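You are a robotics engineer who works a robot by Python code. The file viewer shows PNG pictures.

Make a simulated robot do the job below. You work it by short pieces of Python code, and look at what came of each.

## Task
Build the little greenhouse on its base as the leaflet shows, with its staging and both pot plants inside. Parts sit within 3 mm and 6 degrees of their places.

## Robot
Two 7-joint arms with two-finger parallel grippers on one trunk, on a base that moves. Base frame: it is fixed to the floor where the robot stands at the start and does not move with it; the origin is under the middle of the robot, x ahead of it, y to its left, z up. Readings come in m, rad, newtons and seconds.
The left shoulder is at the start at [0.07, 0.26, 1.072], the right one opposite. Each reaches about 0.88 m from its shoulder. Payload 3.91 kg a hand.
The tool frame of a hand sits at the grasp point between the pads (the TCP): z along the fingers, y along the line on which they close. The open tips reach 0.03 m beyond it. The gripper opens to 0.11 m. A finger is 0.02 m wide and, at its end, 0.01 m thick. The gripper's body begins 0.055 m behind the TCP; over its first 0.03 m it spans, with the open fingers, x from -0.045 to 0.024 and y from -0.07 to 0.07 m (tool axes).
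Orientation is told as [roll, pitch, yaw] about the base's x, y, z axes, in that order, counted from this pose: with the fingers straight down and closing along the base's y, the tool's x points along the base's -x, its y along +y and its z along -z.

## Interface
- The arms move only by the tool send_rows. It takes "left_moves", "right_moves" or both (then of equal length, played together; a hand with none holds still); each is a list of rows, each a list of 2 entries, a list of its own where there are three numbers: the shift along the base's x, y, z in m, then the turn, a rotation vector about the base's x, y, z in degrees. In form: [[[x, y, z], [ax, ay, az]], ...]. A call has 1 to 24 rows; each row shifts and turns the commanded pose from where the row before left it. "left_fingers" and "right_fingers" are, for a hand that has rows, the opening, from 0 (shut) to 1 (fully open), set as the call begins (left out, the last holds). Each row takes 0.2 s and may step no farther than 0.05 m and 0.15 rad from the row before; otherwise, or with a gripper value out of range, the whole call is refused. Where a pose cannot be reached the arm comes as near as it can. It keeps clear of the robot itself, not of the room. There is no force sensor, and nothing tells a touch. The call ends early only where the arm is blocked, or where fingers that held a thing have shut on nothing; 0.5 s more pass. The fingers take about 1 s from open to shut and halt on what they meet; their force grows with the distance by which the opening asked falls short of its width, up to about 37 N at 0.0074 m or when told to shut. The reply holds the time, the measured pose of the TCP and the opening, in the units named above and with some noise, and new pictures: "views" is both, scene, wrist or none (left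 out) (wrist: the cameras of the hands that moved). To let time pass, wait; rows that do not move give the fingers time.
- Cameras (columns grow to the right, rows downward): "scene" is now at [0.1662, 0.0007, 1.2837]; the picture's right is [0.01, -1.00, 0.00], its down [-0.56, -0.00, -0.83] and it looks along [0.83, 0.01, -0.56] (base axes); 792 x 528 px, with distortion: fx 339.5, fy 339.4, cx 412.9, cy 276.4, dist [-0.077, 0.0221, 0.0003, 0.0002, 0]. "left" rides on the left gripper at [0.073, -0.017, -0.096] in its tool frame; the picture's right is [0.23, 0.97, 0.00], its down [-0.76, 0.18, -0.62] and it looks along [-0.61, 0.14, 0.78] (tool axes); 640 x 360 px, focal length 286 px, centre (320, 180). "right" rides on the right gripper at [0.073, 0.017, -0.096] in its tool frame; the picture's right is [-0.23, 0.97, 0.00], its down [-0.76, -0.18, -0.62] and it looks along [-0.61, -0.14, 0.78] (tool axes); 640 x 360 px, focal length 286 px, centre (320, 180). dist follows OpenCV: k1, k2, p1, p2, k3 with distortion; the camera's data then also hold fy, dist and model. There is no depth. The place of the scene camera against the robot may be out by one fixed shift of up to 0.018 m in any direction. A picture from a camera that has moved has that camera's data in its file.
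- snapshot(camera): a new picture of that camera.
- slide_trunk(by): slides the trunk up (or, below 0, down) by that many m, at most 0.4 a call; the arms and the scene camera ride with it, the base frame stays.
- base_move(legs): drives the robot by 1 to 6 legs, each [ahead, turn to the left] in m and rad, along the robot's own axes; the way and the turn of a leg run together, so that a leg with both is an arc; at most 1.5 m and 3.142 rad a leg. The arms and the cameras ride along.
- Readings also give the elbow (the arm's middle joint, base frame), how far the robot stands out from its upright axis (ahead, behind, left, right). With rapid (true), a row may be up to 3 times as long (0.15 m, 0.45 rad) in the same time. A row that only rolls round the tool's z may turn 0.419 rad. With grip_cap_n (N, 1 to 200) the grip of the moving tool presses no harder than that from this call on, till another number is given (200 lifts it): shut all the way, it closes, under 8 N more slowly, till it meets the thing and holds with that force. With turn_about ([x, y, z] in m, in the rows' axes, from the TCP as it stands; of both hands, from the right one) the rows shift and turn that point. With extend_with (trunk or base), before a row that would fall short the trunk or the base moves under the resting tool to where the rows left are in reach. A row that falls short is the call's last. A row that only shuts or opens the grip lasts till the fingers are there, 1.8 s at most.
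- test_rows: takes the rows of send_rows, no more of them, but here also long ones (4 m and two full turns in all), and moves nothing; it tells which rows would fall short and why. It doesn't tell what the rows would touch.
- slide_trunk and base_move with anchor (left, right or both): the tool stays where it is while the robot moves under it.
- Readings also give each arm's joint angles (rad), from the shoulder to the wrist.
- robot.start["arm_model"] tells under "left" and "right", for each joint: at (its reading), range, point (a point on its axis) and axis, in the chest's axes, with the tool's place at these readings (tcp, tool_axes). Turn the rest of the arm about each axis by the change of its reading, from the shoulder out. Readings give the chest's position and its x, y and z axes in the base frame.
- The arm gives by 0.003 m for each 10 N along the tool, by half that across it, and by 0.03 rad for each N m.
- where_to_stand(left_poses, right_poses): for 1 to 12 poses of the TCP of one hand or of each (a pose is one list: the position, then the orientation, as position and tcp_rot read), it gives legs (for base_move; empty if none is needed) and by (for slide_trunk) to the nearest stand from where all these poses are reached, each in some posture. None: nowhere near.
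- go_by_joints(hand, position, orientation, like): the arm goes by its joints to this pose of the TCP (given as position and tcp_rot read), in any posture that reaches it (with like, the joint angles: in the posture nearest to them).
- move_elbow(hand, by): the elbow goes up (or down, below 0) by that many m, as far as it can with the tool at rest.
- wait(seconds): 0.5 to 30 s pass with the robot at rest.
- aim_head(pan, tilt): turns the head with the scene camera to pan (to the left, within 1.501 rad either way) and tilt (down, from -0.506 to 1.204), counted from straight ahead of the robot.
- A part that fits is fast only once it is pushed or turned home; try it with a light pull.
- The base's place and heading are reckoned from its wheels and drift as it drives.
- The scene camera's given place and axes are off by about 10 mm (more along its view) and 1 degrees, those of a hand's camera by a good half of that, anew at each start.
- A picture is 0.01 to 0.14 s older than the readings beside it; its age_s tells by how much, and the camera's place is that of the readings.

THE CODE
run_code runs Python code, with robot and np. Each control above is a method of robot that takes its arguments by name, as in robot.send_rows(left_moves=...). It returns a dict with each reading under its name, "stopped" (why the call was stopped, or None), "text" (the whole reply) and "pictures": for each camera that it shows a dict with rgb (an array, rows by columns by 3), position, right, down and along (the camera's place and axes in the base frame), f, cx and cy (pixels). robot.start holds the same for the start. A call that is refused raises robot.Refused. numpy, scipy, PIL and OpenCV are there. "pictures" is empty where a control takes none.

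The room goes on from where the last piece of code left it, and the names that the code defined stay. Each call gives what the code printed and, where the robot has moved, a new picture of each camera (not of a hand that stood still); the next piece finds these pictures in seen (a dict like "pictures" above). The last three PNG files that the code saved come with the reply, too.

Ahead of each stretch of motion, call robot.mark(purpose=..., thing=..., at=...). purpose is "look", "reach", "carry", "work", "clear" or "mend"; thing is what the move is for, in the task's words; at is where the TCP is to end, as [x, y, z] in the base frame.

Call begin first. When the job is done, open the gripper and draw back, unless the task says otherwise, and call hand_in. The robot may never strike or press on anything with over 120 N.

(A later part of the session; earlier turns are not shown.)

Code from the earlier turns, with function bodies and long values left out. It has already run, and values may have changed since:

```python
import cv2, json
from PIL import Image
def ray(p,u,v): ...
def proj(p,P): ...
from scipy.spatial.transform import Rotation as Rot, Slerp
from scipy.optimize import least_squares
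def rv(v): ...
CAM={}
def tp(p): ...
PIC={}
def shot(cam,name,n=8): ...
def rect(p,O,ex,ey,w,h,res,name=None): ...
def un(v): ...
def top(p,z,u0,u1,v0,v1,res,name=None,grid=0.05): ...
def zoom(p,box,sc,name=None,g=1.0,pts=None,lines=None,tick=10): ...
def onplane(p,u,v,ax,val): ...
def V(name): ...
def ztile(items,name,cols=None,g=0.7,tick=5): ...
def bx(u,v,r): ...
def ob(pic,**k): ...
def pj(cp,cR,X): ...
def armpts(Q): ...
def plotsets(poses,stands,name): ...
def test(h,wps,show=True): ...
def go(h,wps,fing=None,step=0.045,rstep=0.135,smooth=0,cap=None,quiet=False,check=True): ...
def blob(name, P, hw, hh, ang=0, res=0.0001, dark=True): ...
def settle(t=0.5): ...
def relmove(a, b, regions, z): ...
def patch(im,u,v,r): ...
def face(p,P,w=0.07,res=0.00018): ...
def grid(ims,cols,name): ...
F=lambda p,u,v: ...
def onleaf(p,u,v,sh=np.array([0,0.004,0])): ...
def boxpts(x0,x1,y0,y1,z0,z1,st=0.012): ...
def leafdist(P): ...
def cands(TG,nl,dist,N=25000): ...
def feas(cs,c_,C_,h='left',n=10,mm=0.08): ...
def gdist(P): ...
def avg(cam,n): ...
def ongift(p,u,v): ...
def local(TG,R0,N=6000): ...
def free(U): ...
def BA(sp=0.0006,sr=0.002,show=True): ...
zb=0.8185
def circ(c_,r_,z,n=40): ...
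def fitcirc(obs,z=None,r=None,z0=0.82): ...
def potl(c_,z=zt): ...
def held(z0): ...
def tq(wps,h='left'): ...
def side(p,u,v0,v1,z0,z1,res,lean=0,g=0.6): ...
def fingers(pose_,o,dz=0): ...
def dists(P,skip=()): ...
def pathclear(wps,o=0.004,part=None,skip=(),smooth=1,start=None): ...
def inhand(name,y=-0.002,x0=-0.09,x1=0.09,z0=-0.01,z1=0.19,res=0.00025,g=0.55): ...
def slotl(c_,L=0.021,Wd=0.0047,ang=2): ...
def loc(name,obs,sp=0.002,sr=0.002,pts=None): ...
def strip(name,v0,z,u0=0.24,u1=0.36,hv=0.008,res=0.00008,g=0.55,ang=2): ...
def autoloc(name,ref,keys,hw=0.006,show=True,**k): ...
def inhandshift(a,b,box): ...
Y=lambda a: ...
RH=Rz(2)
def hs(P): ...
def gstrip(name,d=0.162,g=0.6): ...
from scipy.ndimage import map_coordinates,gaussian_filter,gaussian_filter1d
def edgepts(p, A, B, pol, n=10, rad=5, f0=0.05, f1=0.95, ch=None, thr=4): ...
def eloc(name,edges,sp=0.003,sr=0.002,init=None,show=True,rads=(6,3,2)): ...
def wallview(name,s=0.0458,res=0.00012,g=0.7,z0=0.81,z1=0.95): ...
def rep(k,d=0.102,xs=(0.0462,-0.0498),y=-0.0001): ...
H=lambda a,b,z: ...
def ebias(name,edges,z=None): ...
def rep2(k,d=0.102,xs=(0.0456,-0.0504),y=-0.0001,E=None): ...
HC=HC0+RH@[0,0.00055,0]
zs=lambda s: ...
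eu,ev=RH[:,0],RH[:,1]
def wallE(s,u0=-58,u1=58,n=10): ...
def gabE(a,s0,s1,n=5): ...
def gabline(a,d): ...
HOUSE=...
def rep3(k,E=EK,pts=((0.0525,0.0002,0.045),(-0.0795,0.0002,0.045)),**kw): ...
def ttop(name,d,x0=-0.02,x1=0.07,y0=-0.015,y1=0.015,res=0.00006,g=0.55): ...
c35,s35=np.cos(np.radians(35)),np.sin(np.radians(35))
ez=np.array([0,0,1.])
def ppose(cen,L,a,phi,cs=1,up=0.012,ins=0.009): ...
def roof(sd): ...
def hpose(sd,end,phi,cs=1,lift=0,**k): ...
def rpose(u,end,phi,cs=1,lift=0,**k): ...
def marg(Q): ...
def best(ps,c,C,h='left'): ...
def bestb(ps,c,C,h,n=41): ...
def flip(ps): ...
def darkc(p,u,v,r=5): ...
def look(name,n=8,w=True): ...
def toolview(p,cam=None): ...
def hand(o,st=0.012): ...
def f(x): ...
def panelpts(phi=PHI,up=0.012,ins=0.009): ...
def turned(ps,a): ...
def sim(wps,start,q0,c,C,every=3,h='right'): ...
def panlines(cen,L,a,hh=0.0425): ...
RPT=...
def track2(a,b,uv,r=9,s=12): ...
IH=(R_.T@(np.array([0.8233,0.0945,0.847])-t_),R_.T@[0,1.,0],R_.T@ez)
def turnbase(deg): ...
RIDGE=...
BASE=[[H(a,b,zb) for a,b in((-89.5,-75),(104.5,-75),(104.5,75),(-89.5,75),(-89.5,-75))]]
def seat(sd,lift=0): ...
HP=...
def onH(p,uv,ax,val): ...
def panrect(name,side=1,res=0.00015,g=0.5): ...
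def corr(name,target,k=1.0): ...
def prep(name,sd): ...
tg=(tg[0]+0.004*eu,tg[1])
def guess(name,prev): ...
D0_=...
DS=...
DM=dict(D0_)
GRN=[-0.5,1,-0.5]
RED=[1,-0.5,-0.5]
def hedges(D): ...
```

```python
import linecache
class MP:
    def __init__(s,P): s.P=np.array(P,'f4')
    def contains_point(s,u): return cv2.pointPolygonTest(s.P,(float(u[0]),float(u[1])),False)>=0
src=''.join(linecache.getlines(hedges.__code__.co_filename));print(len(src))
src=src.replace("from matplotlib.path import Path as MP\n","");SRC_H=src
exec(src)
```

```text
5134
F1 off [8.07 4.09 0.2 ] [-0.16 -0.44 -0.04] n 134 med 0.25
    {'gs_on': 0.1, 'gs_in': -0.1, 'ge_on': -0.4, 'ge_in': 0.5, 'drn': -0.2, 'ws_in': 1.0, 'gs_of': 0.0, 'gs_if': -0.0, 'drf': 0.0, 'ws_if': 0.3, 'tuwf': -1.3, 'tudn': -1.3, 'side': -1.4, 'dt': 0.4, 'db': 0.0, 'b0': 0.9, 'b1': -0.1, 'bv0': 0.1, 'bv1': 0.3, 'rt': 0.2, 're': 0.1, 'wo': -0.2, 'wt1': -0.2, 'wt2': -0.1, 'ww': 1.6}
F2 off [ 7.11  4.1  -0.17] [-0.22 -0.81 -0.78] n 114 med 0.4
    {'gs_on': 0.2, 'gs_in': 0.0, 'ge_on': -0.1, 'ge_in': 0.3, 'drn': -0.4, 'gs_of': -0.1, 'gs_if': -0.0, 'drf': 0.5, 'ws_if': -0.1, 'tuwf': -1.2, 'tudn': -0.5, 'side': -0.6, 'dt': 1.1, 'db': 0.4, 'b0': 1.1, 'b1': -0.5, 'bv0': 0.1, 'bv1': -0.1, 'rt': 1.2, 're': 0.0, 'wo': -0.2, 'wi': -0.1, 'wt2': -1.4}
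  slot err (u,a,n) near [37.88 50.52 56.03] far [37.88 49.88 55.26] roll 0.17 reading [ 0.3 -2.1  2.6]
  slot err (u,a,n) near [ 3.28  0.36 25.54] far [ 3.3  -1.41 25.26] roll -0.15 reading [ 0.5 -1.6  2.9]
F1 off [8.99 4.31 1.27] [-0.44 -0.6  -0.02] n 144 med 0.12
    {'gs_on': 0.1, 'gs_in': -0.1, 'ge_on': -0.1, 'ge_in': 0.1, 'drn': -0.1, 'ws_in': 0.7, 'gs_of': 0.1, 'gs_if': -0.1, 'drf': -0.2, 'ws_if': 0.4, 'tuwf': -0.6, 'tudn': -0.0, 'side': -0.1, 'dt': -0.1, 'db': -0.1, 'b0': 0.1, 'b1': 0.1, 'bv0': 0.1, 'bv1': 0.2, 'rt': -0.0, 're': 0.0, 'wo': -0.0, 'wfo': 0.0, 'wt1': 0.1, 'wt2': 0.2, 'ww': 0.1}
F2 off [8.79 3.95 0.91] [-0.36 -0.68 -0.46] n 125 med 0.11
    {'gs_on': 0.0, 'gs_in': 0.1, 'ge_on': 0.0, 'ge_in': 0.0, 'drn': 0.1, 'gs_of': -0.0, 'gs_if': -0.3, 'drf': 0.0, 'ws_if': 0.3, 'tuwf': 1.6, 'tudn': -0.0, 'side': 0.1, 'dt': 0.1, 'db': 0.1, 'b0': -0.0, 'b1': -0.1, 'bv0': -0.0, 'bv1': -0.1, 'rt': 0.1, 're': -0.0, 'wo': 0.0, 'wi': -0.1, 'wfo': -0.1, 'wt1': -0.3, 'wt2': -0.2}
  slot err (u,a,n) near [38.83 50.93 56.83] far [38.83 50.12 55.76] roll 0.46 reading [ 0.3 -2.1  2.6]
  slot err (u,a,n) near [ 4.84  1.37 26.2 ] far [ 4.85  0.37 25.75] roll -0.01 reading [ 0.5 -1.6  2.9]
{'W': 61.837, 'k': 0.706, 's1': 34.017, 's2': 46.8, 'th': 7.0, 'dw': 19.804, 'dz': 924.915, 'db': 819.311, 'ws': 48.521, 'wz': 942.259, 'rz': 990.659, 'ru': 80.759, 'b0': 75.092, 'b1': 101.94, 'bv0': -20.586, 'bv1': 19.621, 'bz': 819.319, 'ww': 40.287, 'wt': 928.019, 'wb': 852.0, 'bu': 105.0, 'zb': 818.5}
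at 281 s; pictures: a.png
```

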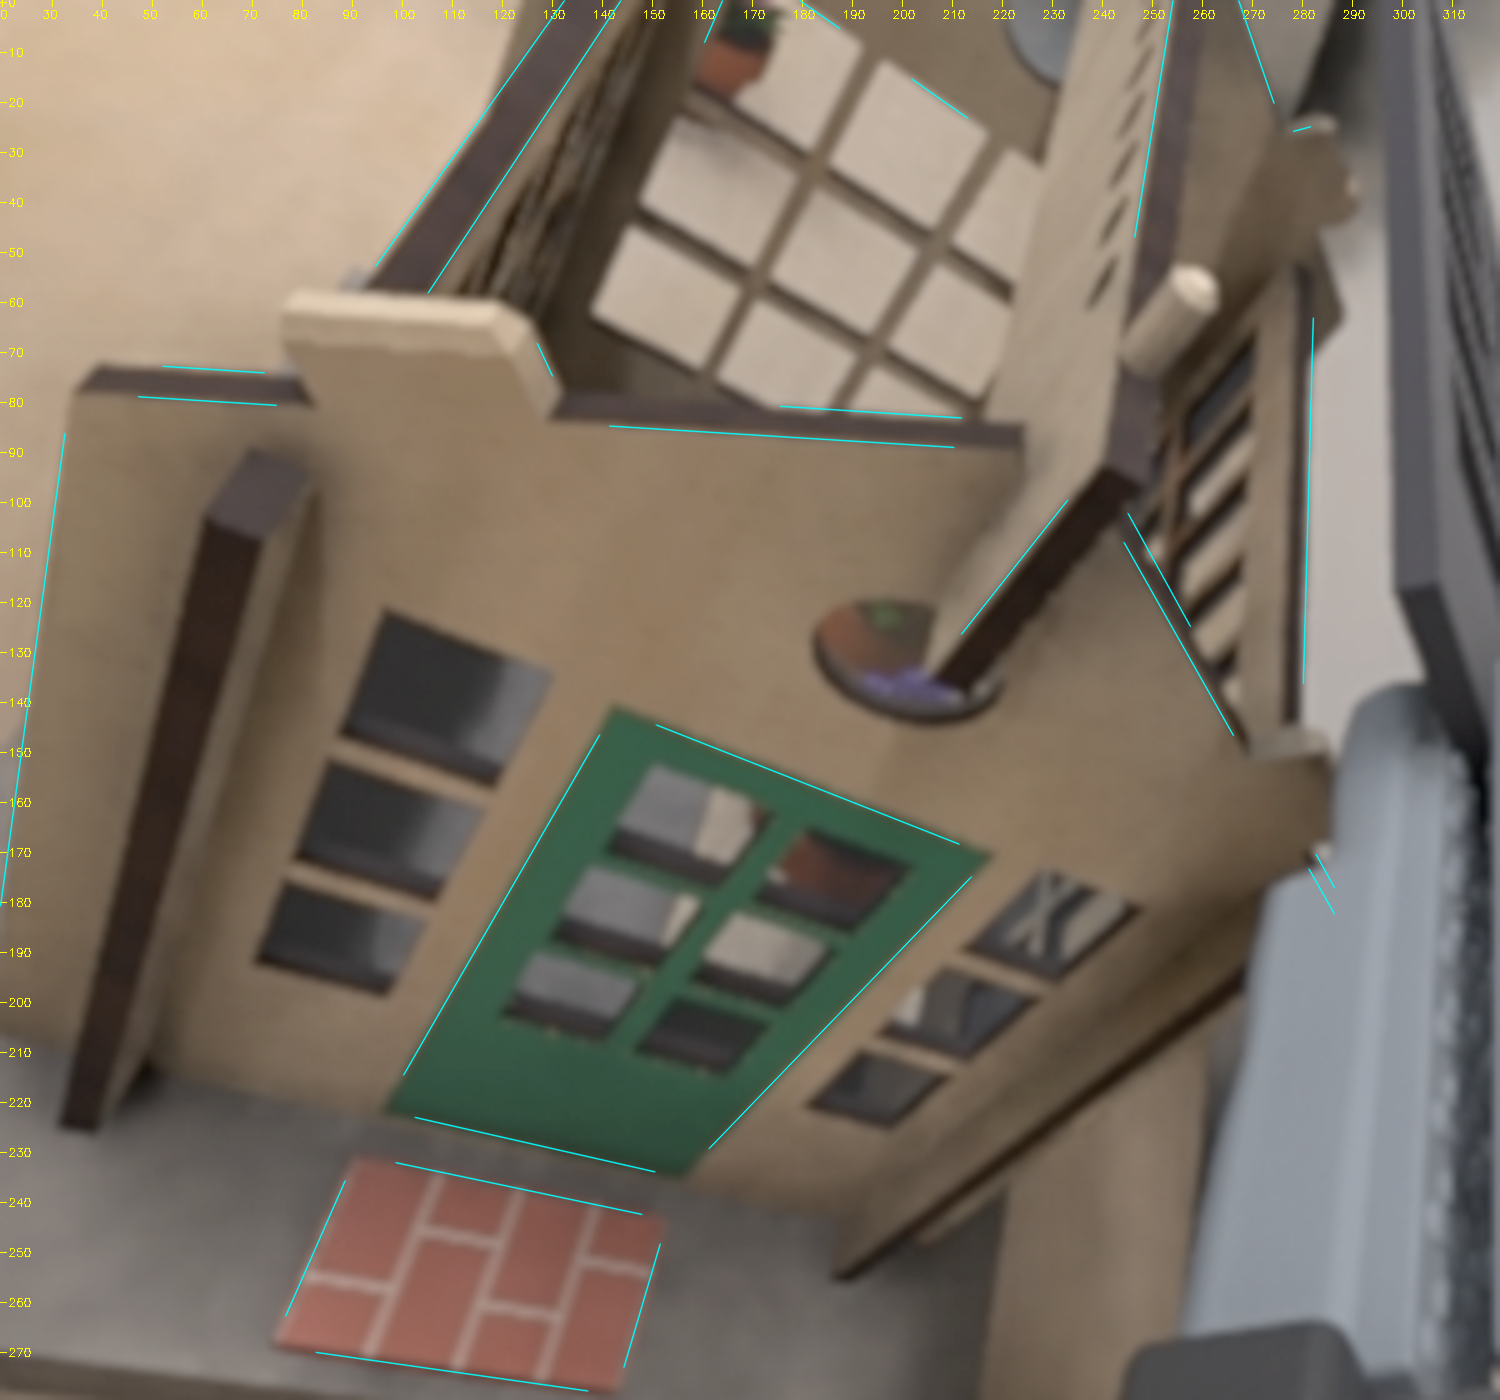

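```python
def gview(name,u=-64,res=0.0001,g=0.6,z0=0.915,z1=0.985):
    im=rect(V(name),H(u,-70,z0),ev,ez,0.14,z1-z0,res);im=(255*(im/255.)**g).astype('u1').copy()
    for z in np.arange(0.92,z1,0.01):
        y=int(round((z1-z)/res));cv2.putText(im,'%.2f'%z,(2,y+4),0,0.4,(255,255,0))
        for x in range(-60,70,10): cv2.circle(im,(int(round((x+70)/1000/res)),y),1,(0,255,255),-1)
    for x in range(-60,70,10): cv2.putText(im,str(x),(int((x+70)/1000/res)-10,14),0,0.4,(255,255,0))
    return im
Image.fromarray(np.vstack([gview('d6'),gview('d8')])).save('a.png')
Image.fromarray(np.vstack([gview('F1',68),gview('F2',68)])).save('b.png')
```

```text
at 281 s; pictures: a.png, b.png
```

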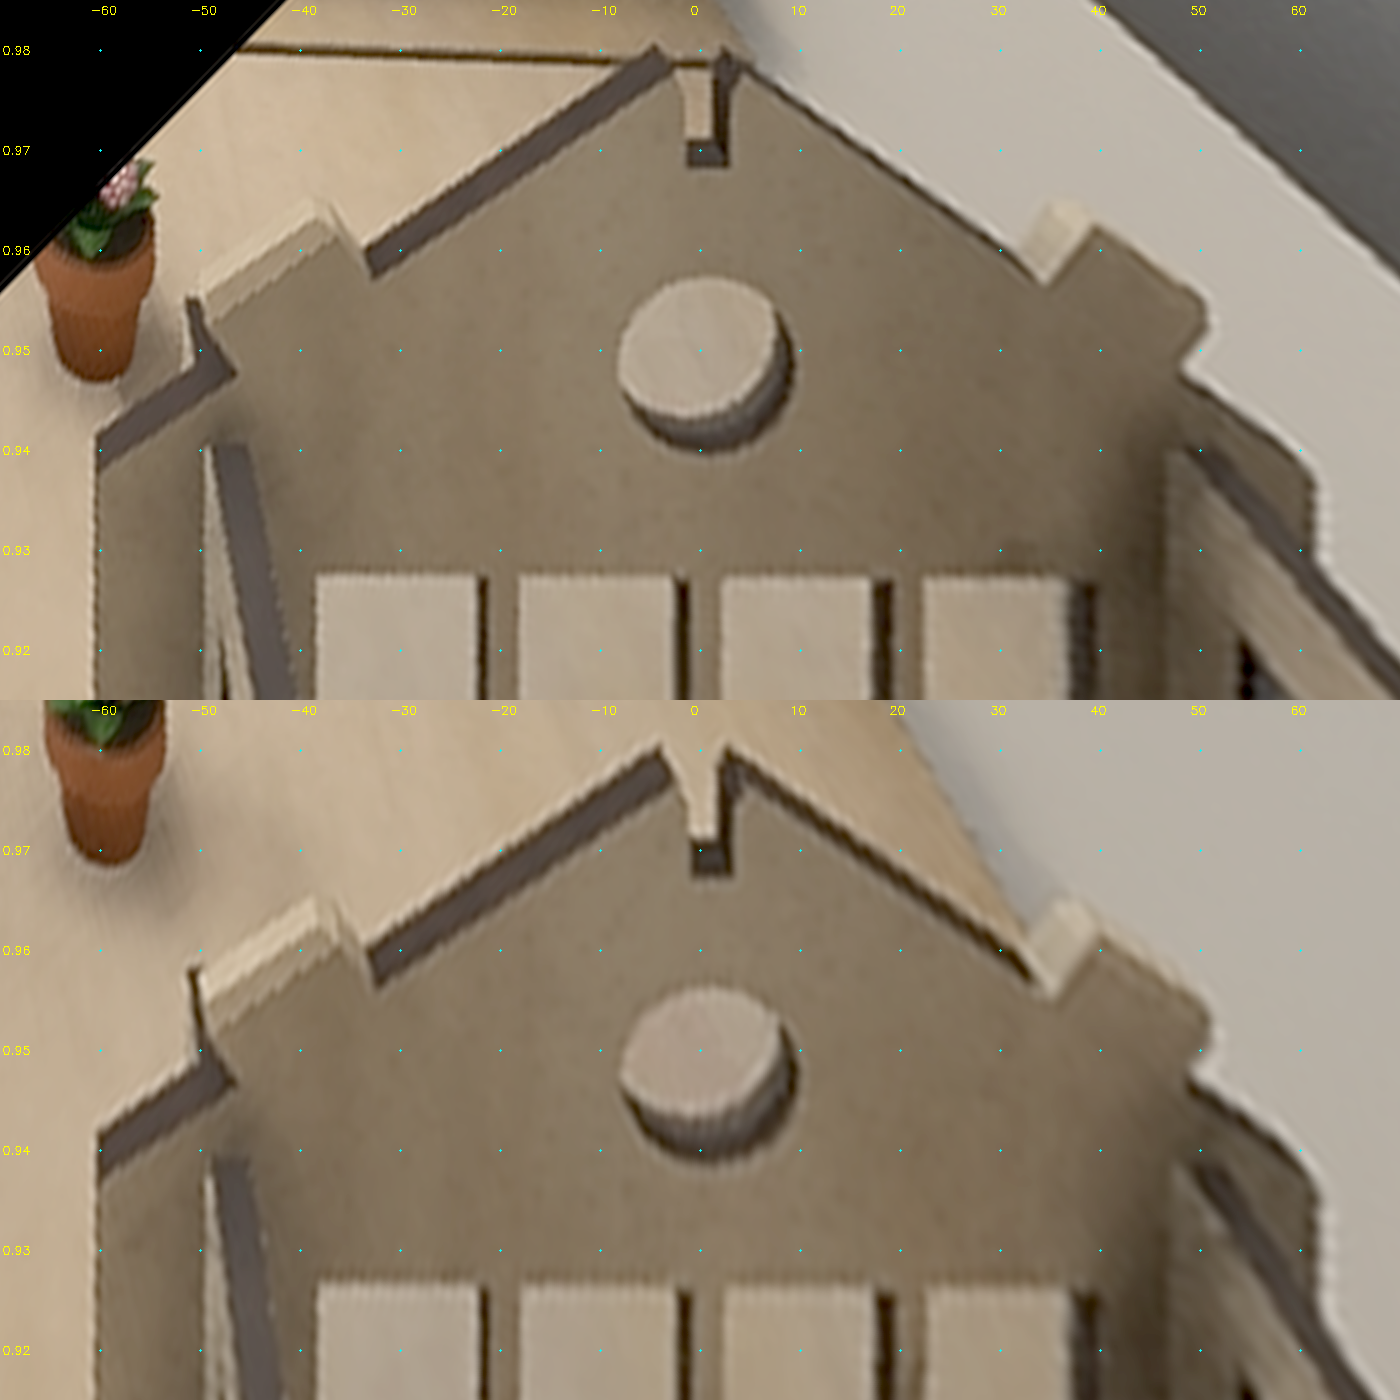

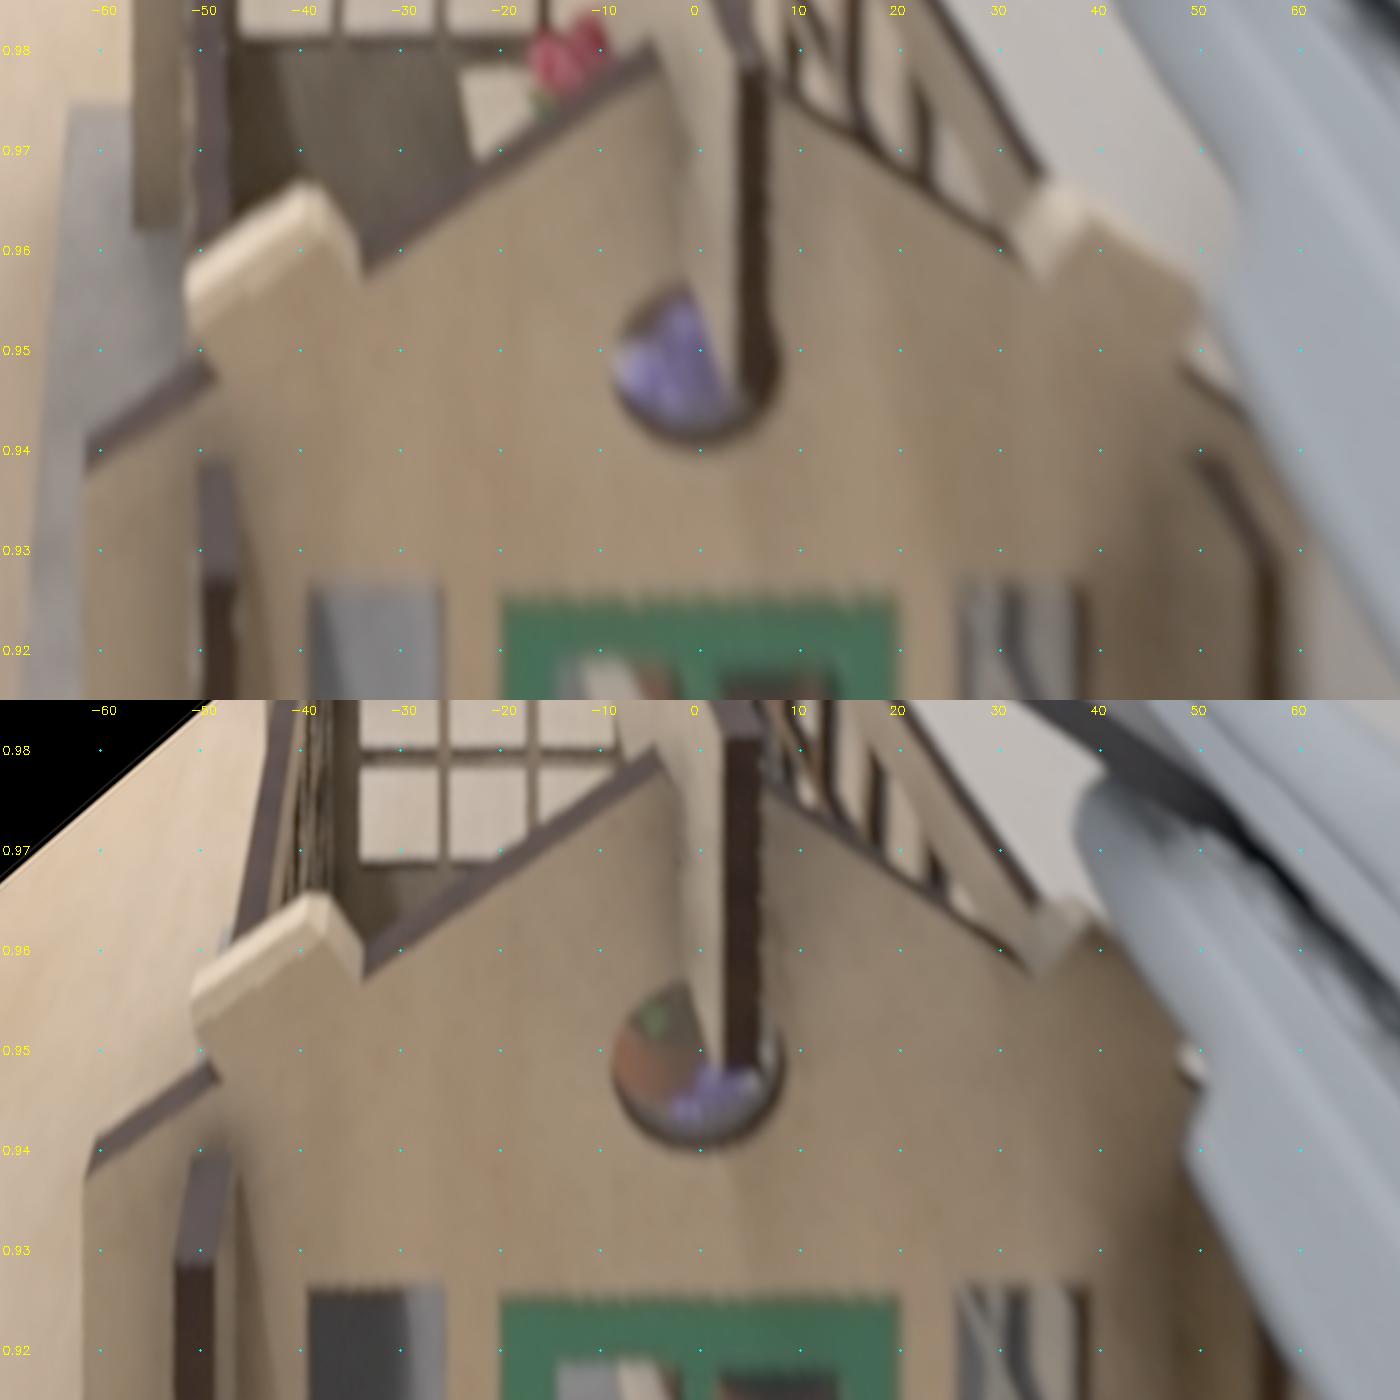

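```python
D0_.update(W=61.1,s1=33.7,s2=47.4,ww=39.1,wz=940.3,ws=48.2,wt=927.3);DS.update(W=0.05,k=0.003,s1=0.3,ws=0.3,wz=1)
def roof(sd):
    a=-sd*c35*ev+s35*ez;n=sd*s35*ev+c35*ez;return H(0,sd*40.55,zs(40.55))+0.002*n,a,n
SK=('tuwf',)
hfit(['F1','F2'],True,(2.5,1.8,1.8),skip=SK);prep('F1',1);prep('F2',1);print({k:round(float(v),3) for k,v in DM.items()})
# panel in hand from the rack pictures: sensitivity
for sr in (0.001,0.003,0.02):
    loc('R3',dict(t1=(301.4,117.4),t2=(381.3,99.6),b1=(335.5,219.7),k2=(424.8,152.6),k3=(434,151),k4=(265,84),k5=(434.3,43)),sp=0.01,sr=sr,pts=RPT)
    t_,R_=PIC['R3']['fit'];print((R_.T@(RPT['t1']-t_)*1000).round(2),(R_.T@(np.array([0.8233,0.0285,0.847])-t_)*1000).round(2))
print(((IH[0]-0.083*IH[1]+0.0425*IH[2])*1000).round(2),((IH[0]-0.066*IH[1])*1000).round(2))
ztile([(V('R3'),(290,105,315,130),22),(V('R3'),(325,205,350,230),22),(V('F2'),(290,105,315,130),22),(V('R5'),(298,130,323,155),22)],'a.png',cols=2,g=0.6)
shot('scene','sc11',12);zoom(PIC['sc11'],(365,100,485,170),12,'b.png',g=0.7)
```

```text
F1 off [ 7.82  4.69 -0.23] [-0.39 -0.43 -0.03] n 143 med 0.11
    {'gs_on': 0.1, 'gs_in': -0.1, 'ge_on': -0.0, 'ge_in': 0.1, 'drn': -0.1, 'ws_in': 1.2, 'gs_of': 0.0, 'gs_if': -0.1, 'drf': -0.3, 'ws_if': 0.3, 'tudn': -0.0, 'side': -0.1, 'dt': -0.1, 'db': -0.1, 'b0': 0.0, 'b1': 0.1, 'bv0': 0.0, 'bv1': 0.1, 'rt': 0.0, 're': -0.0, 'wo': -0.0, 'wfo': -0.0, 'wt1': 0.0, 'wt2': 0.1, 'ww': 0.0}
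F2 off [7.72 4.24 0.08] [-0.33 -0.52 -0.37] n 123 med 0.1
    {'gs_on': 0.1, 'gs_in': 0.0, 'ge_on': -0.0, 'ge_in': 0.1, 'drn': 0.1, 'gs_of': 0.0, 'gs_if': -0.1, 'drf': -0.0, 'ws_if': 0.2, 'tudn': 0.0, 'side': -0.0, 'dt': 0.1, 'db': 0.1, 'b0': -0.0, 'b1': -0.1, 'bv0': 0.0, 'bv1': -0.1, 'rt': 0.0, 're': -0.0, 'wo': 0.0, 'wi': -0.1, 'wfo': -0.1, 'wt1': -0.2, 'wt2': -0.1}
  slot err (u,a,n) near [37.63 50.46 55.95] far [37.64 49.85 55.22] roll 0.41 reading [ 0.3 -2.1  2.6]
  slot err (u,a,n) near [ 3.72  1.41 25.78] far [ 3.73  0.78 25.52] roll -0.05 reading [ 0.5 -1.6  2.9]
{'W': 61.126, 'k': 0.705, 's1': 33.725, 's2': 47.4, 'th': 7.0, 'dw': 19.569, 'dz': 925.674, 'db': 821.899, 'ws': 48.11, 'wz': 942.645, 'rz': 990.617, 'ru': 80.687, 'b0': 74.573, 'b1': 101.165, 'bv0': -20.263, 'bv1': 19.558, 'bz': 820.885, 'ww': 39.762, 'wt': 928.196, 'wb': 852.0, 'bu': 105.0, 'zb': 818.5}
R3 off mm [ 1.02 -0.52  2.24] deg [-0.38  0.09  0.02] res [-0.8 -1.4  0.5 -1.4 -0.4 -0.2  0.6  0.7  0.5  0.6  0.5  1.9 -0.8  2.7]
[27.32 -1.01 12.78] [-9.15 -0.94 40.44]
R3 off mm [ 1.08 -0.4   2.69] deg [-0.95  0.18  0.06] res [-0.8 -0.2  0.5 -0.2 -0.3 -0.7  0.6  0.2  0.5  0.1  0.2  0.6 -0.6  1. ]
[26.97 -1.09 12.53] [-9.22 -0.94 40.55]
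R3 off mm [ 1.1  -0.37  2.86] deg [-1.16  0.19  0.09] res [-0.7  0.2  0.5  0.2 -0.3 -0.9  0.6  0.   0.4 -0.1  0.1  0.1 -0.5  0.4]
[26.85 -1.11 12.44] [-9.24 -0.94 40.6 ]
[26.95 -0.21 12.81] [-9.12 -0.04 40.99]
at 281 s; pictures: a.png, b.png
```

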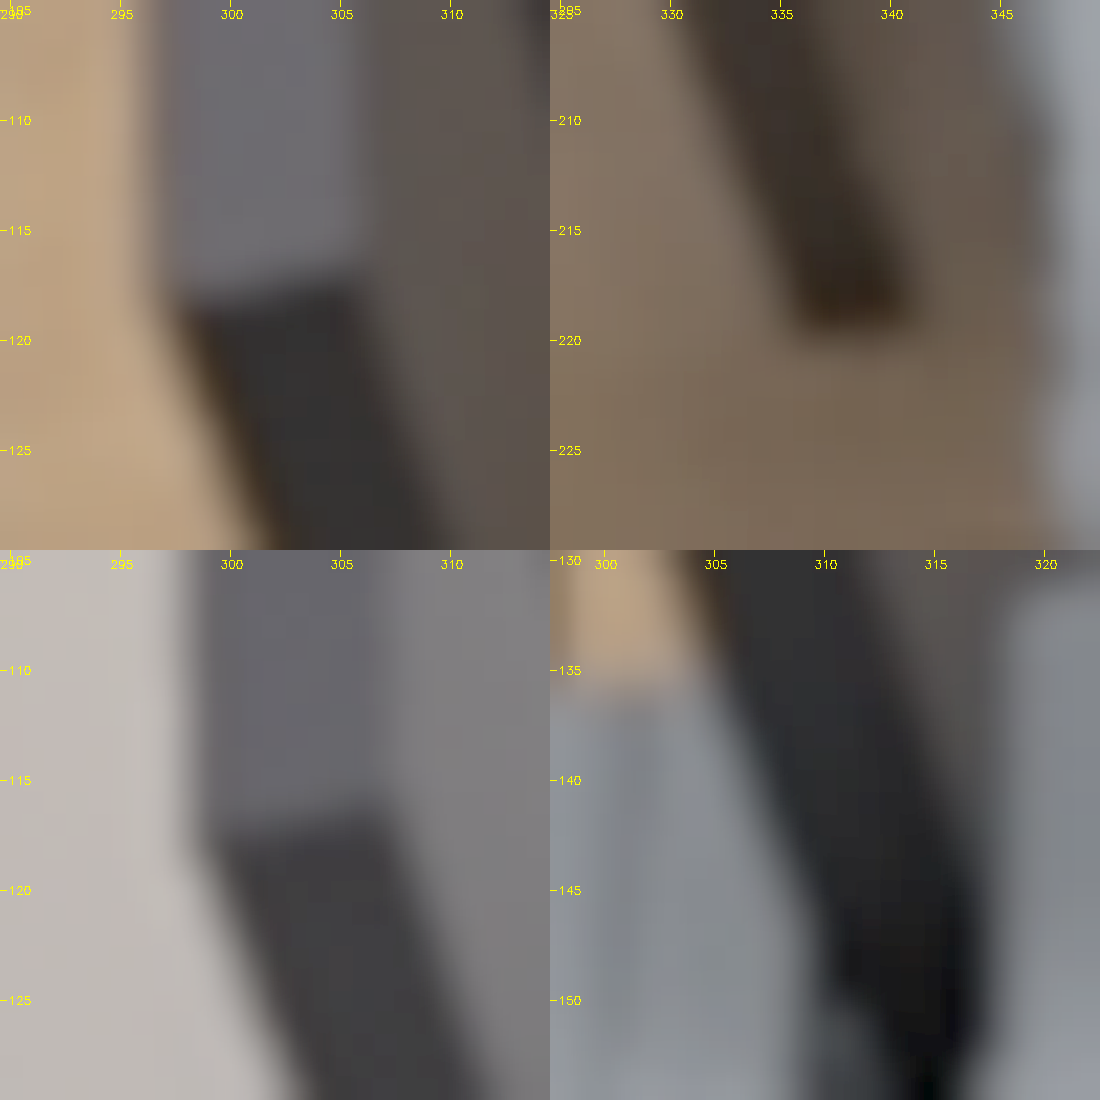

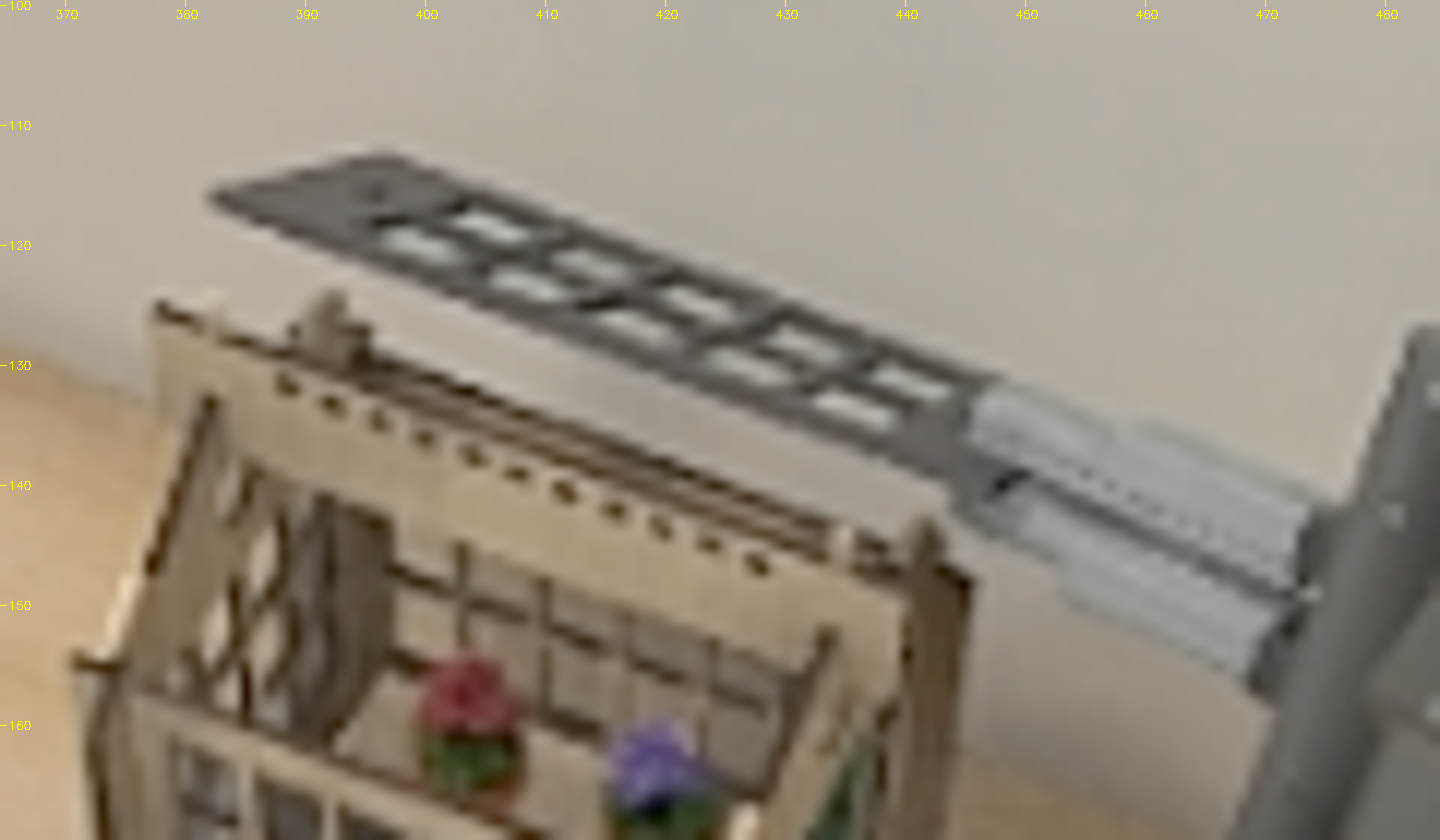

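```python
IH=(IH[0]+[-0.0001,0,-0.0003],IH[1],IH[2])
def seat2(sd,ln,lf,du=0,da=0,daf=None):
    cen,a,n=roof(sd);pn=cen+(0.066+du)*eu+ln*n+da*a;pf=cen+(du-0.066)*eu+lf*n+(da if daf is None else daf)*a;L=un(pf-pn);a2=un(a-(a@L)*L)
    R=np.stack([L,a2,np.cross(L,a2)],1)@np.stack([IH[1],IH[2],np.cross(IH[1],IH[2])],1).T
    return pn+0.066*L-R@IH[0],R
def stepto(name,prev,tg,sd,step=0.004,w=False):
    go('right',[corr(prev,tg)],step=step)
    look(name,6,w);guess(name,prev);hfit([name],rads=(5,3,1.8),skip=SK,show=False);return prep(name,sd)
stepto('F3','F2',seat2(1,0.012,0.010,0.001),1,0.005)
def wpan(name):
    t_,R_=PIC[name]['fit'];return panlines(t_+R_@IH[0],R_@IH[1],R_@IH[2])
zoom(V('F3'),(20,0,350,280),4.5,'a.png',g=0.7,lines=[[e[:2] for e in hedges(DM).values()]])
shot('scene','sc12',12);zoom(PIC['sc12'],(365,100,485,170),12,'b.png',g=0.7)
```

```text
right cmd [0.3924 0.4348 0.9757] err mm [-0.2  3.   0.1] deg [-0.42 -0.12  0.13] open 0.0032 q [0.915, 0.394, -1.871, 0.941, 0.559, 0.293, -2.8] elb [0.78 0.29 1.19] chest z 1.4218
F3 off [ 8.02  4.52 -0.81] [-0.36 -0.12 -0.48] n 108 med 0.12
  slot err (u,a,n) near [ 1.26 -0.65 11.67] far [ 1.27 -0.33 10.57] roll 0.02 reading [-0.1 -2.4  1.8]
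at 282 s; pictures: scene, right, a.png, b.png
```

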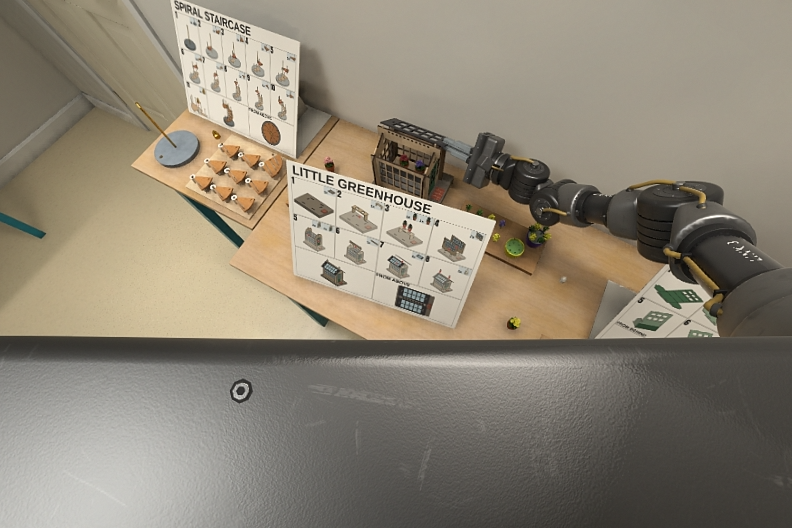

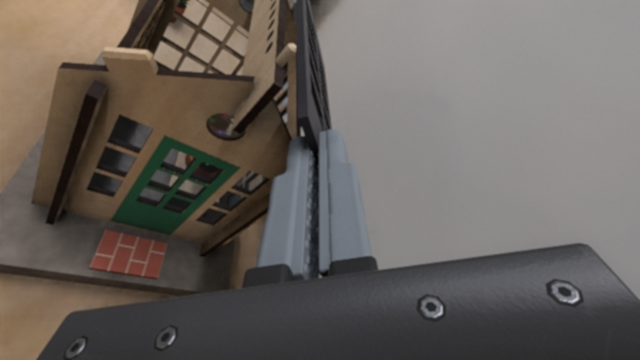

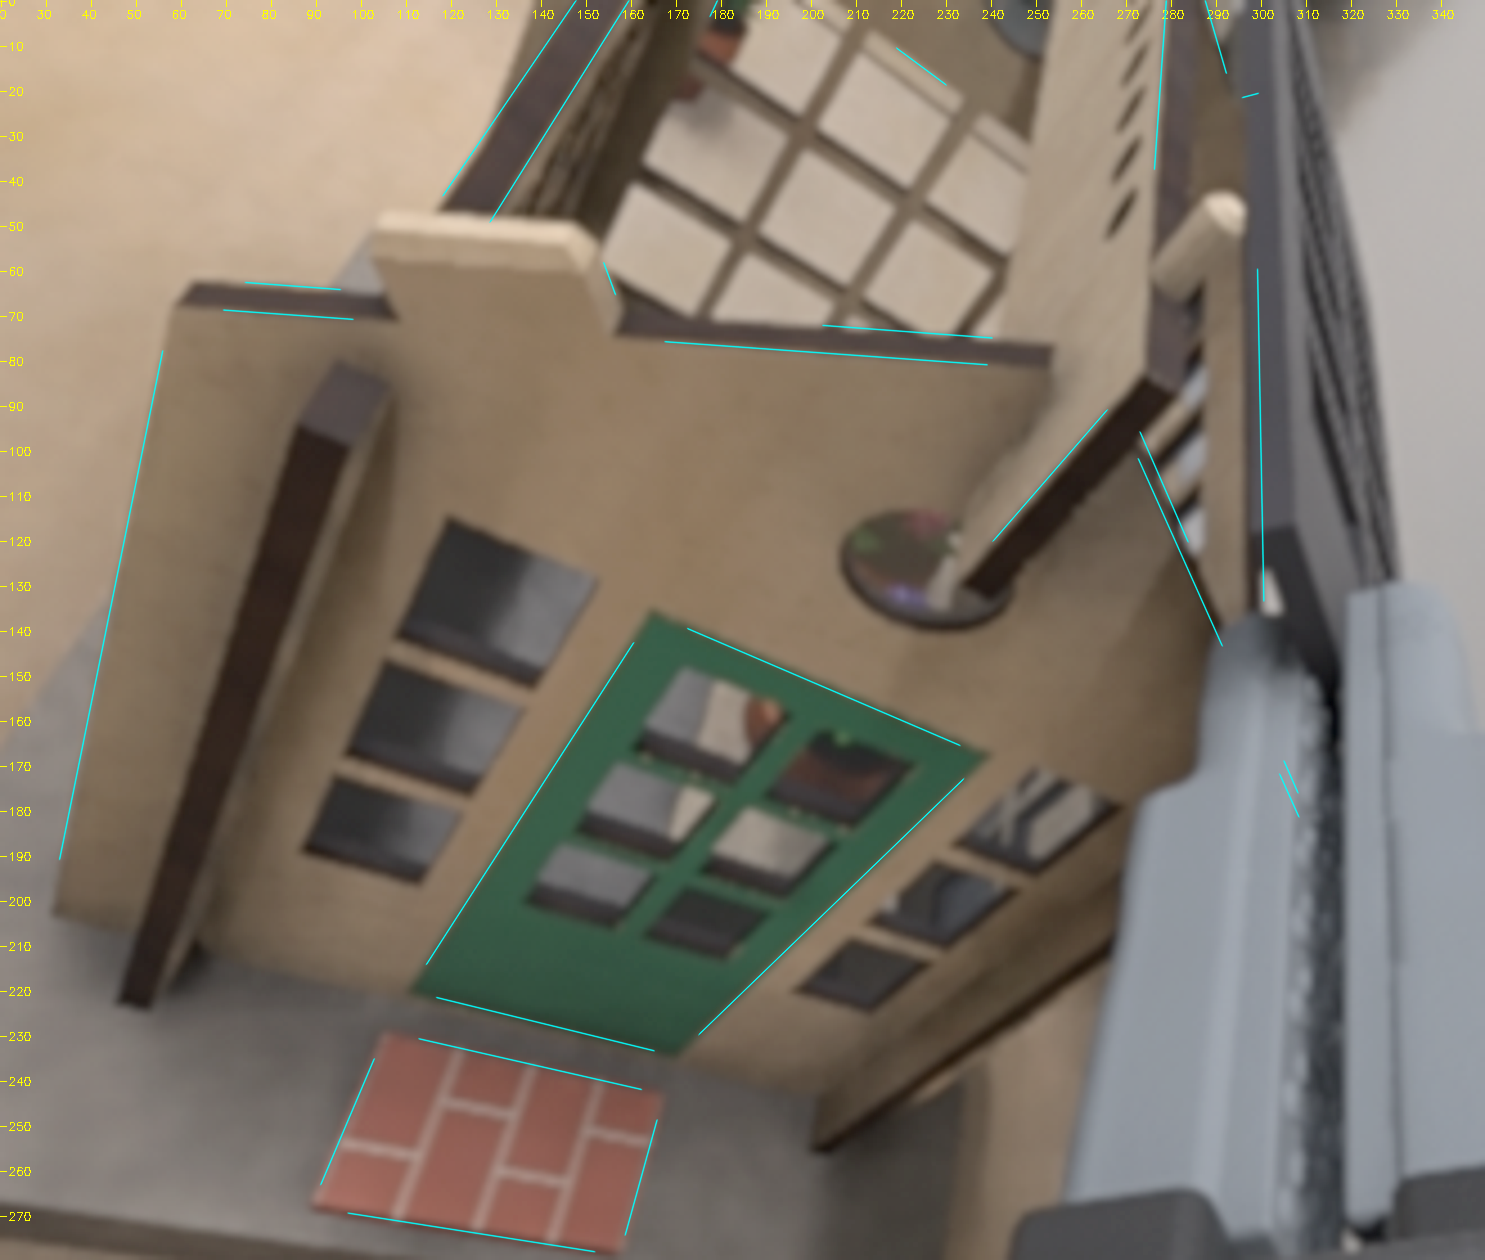

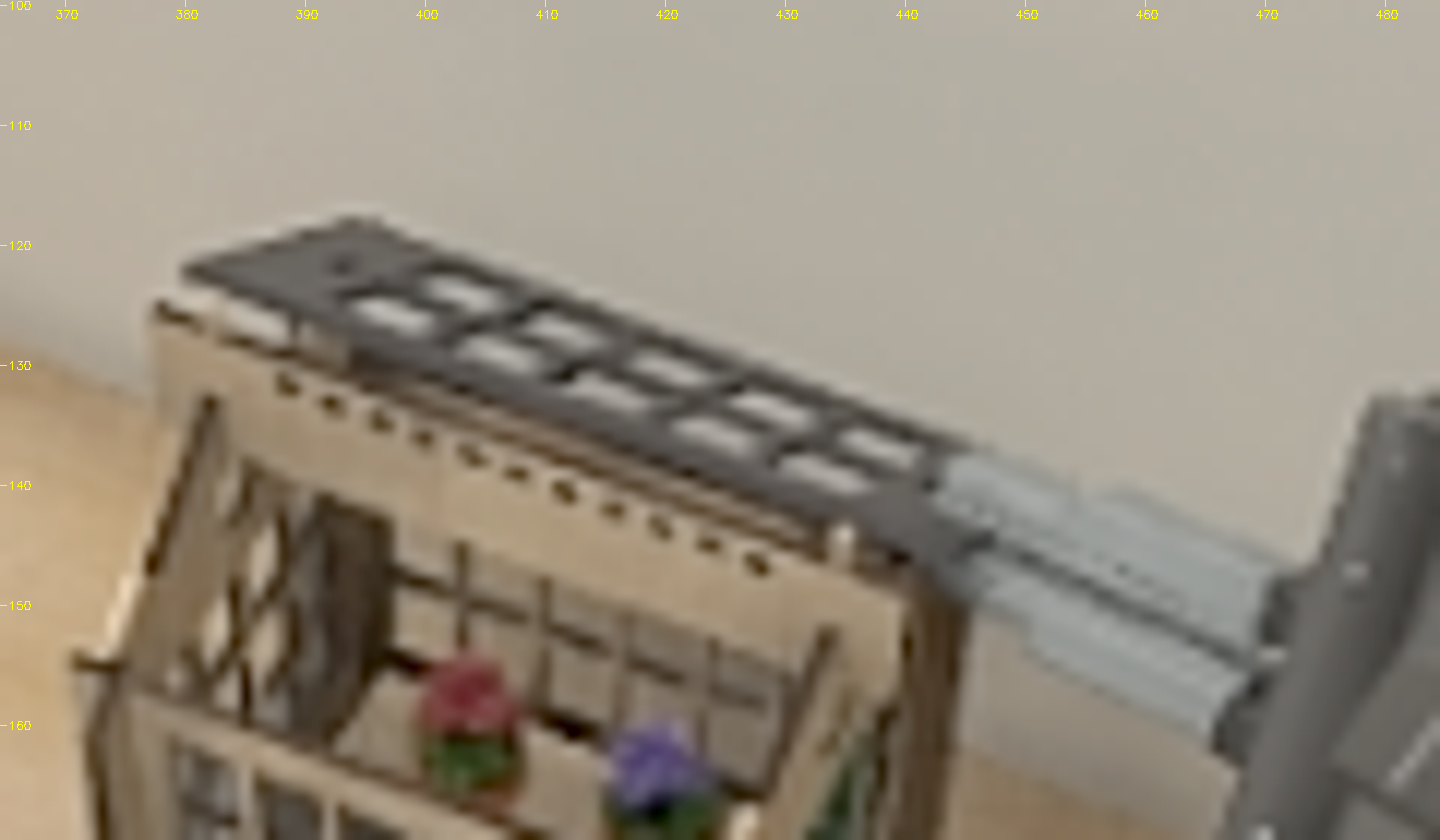

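```python
def scenechk(sc,name,sd,holes,obs):
    p=PIC[sc];t_,R_=PIC[name]['fit'];pc,L,a=t_+R_@IH[0],R_@IH[1],R_@IH[2];n=roof(sd)[2]
    d=np.array(holes)-proj(p,np.array([H(-50,-2,0.9845),H(50,-2,0.9845)]));print('holes d',d.round(2));d=d.mean(0)
    print('px per mm: u',(proj(p,pc+0.001*eu)-proj(p,pc)).round(2),'a',(proj(p,pc+0.001*a)-proj(p,pc)).round(2),'n',(proj(p,pc+0.001*n)-proj(p,pc)).round(2))
    for (l,aa,nn),uv in obs: print((l,aa,nn),(np.array(uv)-d-proj(p,pc+(l*L+aa*a+nn*n)/1000)).round(2))
scenechk('sc12','F3',1,[(388.4,131.6),(427.8,146.6)],[((66,0,-2),(393.2,121.6)),((47,18,0),(397.3,125.8)),((0,18,0),(415.3,132.3)),((-47,18,0),(433.3,139)),((0,-18,0),(420.3,130.2))])
stepto('F4','F3',seat2(1,0.0085,0.0045,0.0),1,0.002)
def psag(name,ref='F3'):
    o=[]
    for k in(ref,name):
        g=PIC[k]['rgb'].astype(float).mean(2);r=[]
        for row,c in((45,320),(65,324),(100,328)):
            xs=np.arange(c-6,c+7,0.1);pr=map_coordinates(g,[np.full_like(xs,row),xs],order=1);r.append(xs[gaussian_filter1d(pr,8,order=1).argmax()])
        o.append(r)
    print('  far edge shift px',(np.array(o[1])-o[0]).round(2))
psag('F4')
ztile([(V(k),(270,0,345,160),9) for k in ['F3','F4']],'a.png',g=0.65,tick=10)
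```

```text
holes d [[-5.1  -0.31]
 [-5.63 -0.33]]
px per mm: u [[0.38 0.14]] a [[-0.14  0.05]] n [[ 0.11 -0.42]]
(66, 0, -2) [[ 0.58 -1.52]]
(47, 18, 0) [[0.29 0.12]]
(0, 18, 0) [[0.14 0.1 ]]
(-47, 18, 0) [[-0.4   0.08]]
(0, -18, 0) [[ 0.04 -0.04]]
right cmd [0.3911 0.4327 0.9742] err mm [-0.5  4.3  2.4] deg [-0.21 -0.25 -0.04] open 0.0032 q [0.929, 0.393, -1.883, 0.949, 0.538, 0.281, -2.805] elb [0.78 0.29 1.2 ] chest z 1.4218
F4 off [6.73 5.94 0.3 ] [-0.21 -0.15 -0.8 ] n 105 med 0.1
  slot err (u,a,n) near [-1.15 -0.75 10.39] far [-1.09 -1.41  6.73] roll -0.16 reading [-0.4 -2.1  4.5]
  far edge shift px [1.8 1.6 1.3]
at 283 s; pictures: scene, a.png
```

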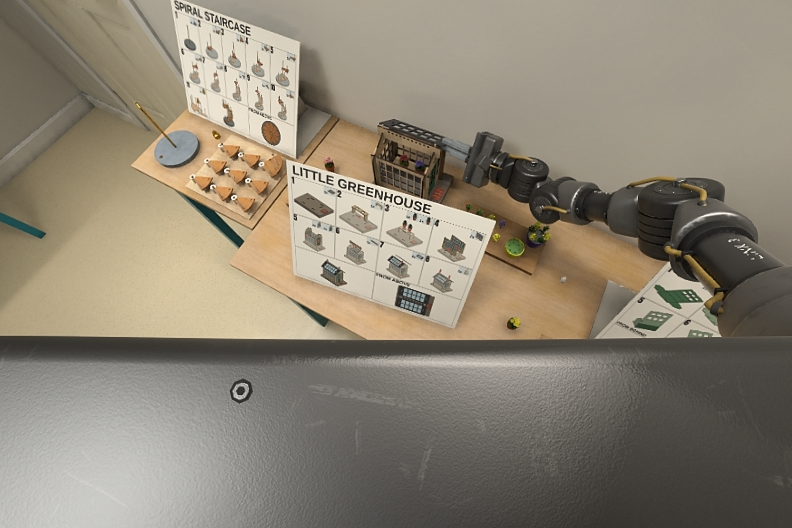

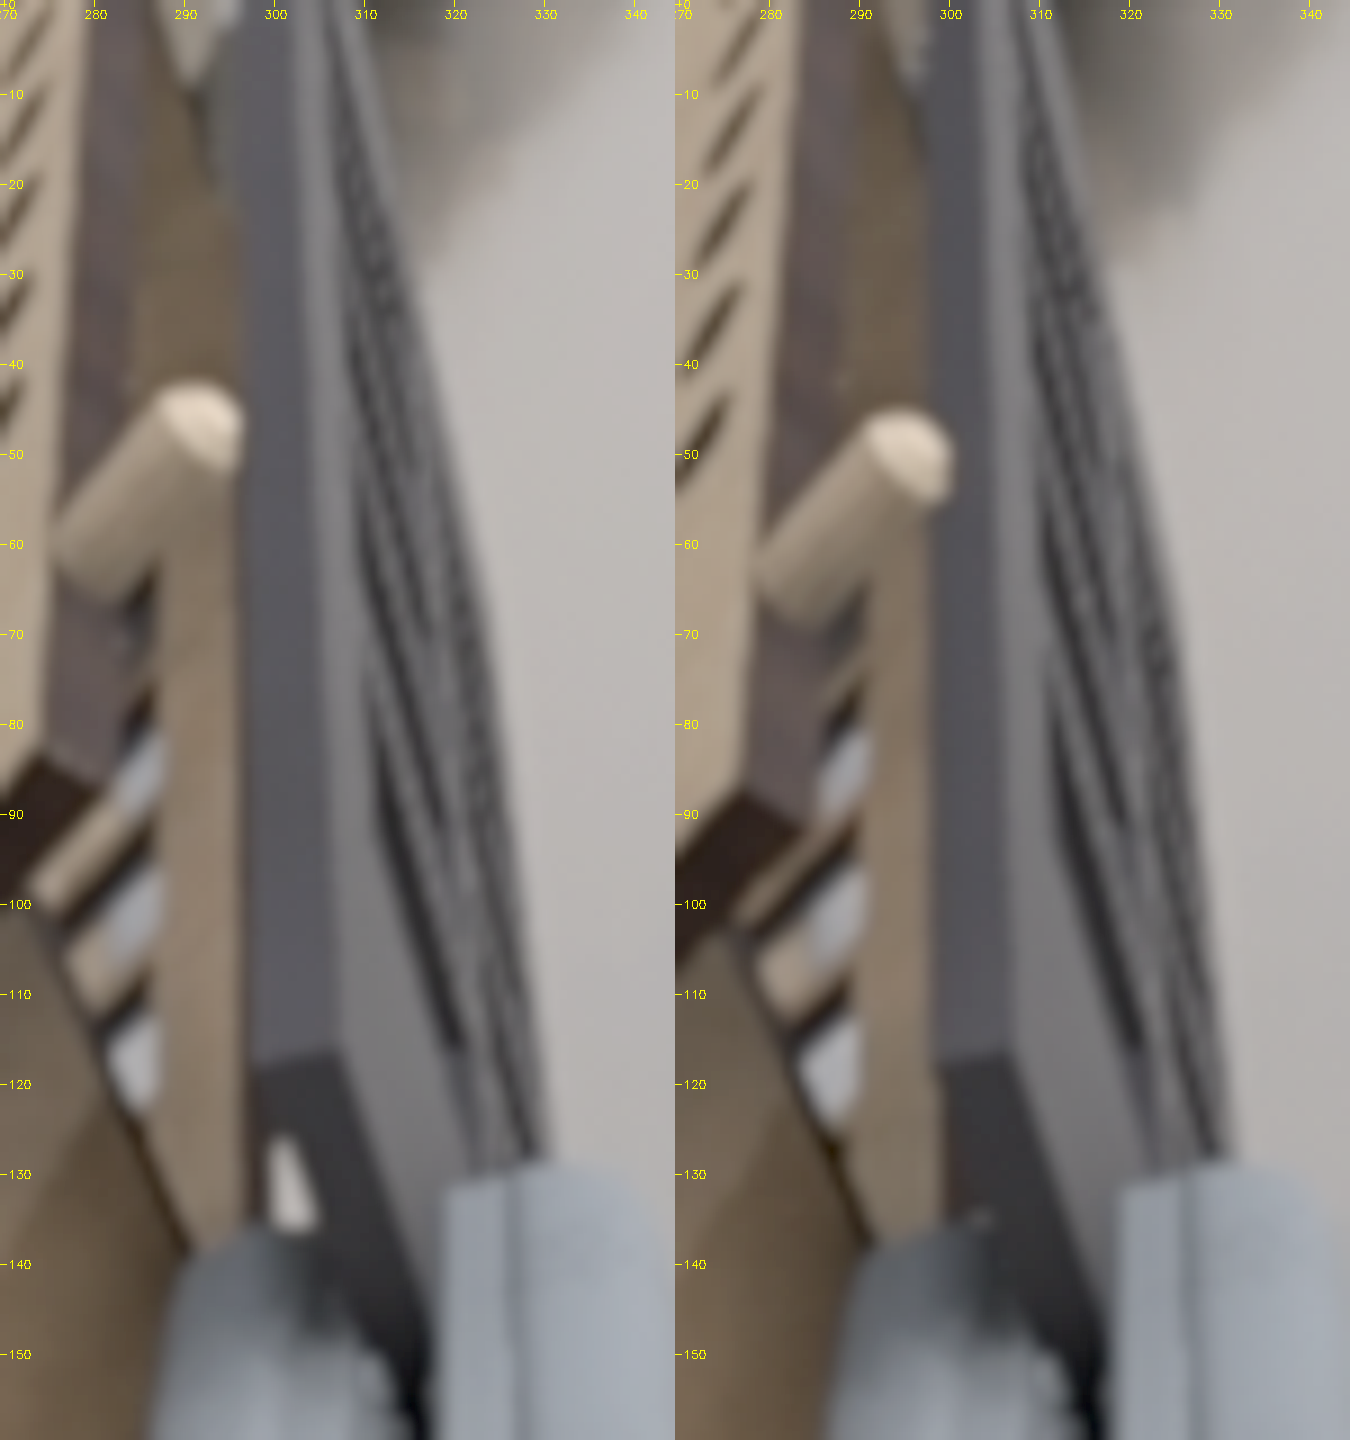

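```python
stepto('F5','F4',seat2(1,0.0104,0.0067,0.0,0,0),1,0.001)
psag('F5')
ztile([(V(k),(270,0,345,160),9) for k in ['F4','F5']],'a.png',g=0.65,tick=10)
```

```text
right cmd [0.3924 0.4324 0.9746] err mm [-0.4  3.4  1.7] deg [ 0.02 -0.16 -0.03] open 0.0032 q [0.927, 0.398, -1.885, 0.956, 0.541, 0.286, -2.806] elb [0.79 0.29 1.2 ] chest z 1.4218
F5 off [ 7.4   4.86 -0.06] [ 0.02 -0.22 -1.05] n 100 med 0.17
  slot err (u,a,n) near [0.72 0.54 9.61] far [ 0.77 -0.06  6.1 ] roll -0.23 reading [-0.2 -1.8  3.4]
  far edge shift px [2.4 2.2 1.4]
at 283 s; pictures: scene, a.png
```

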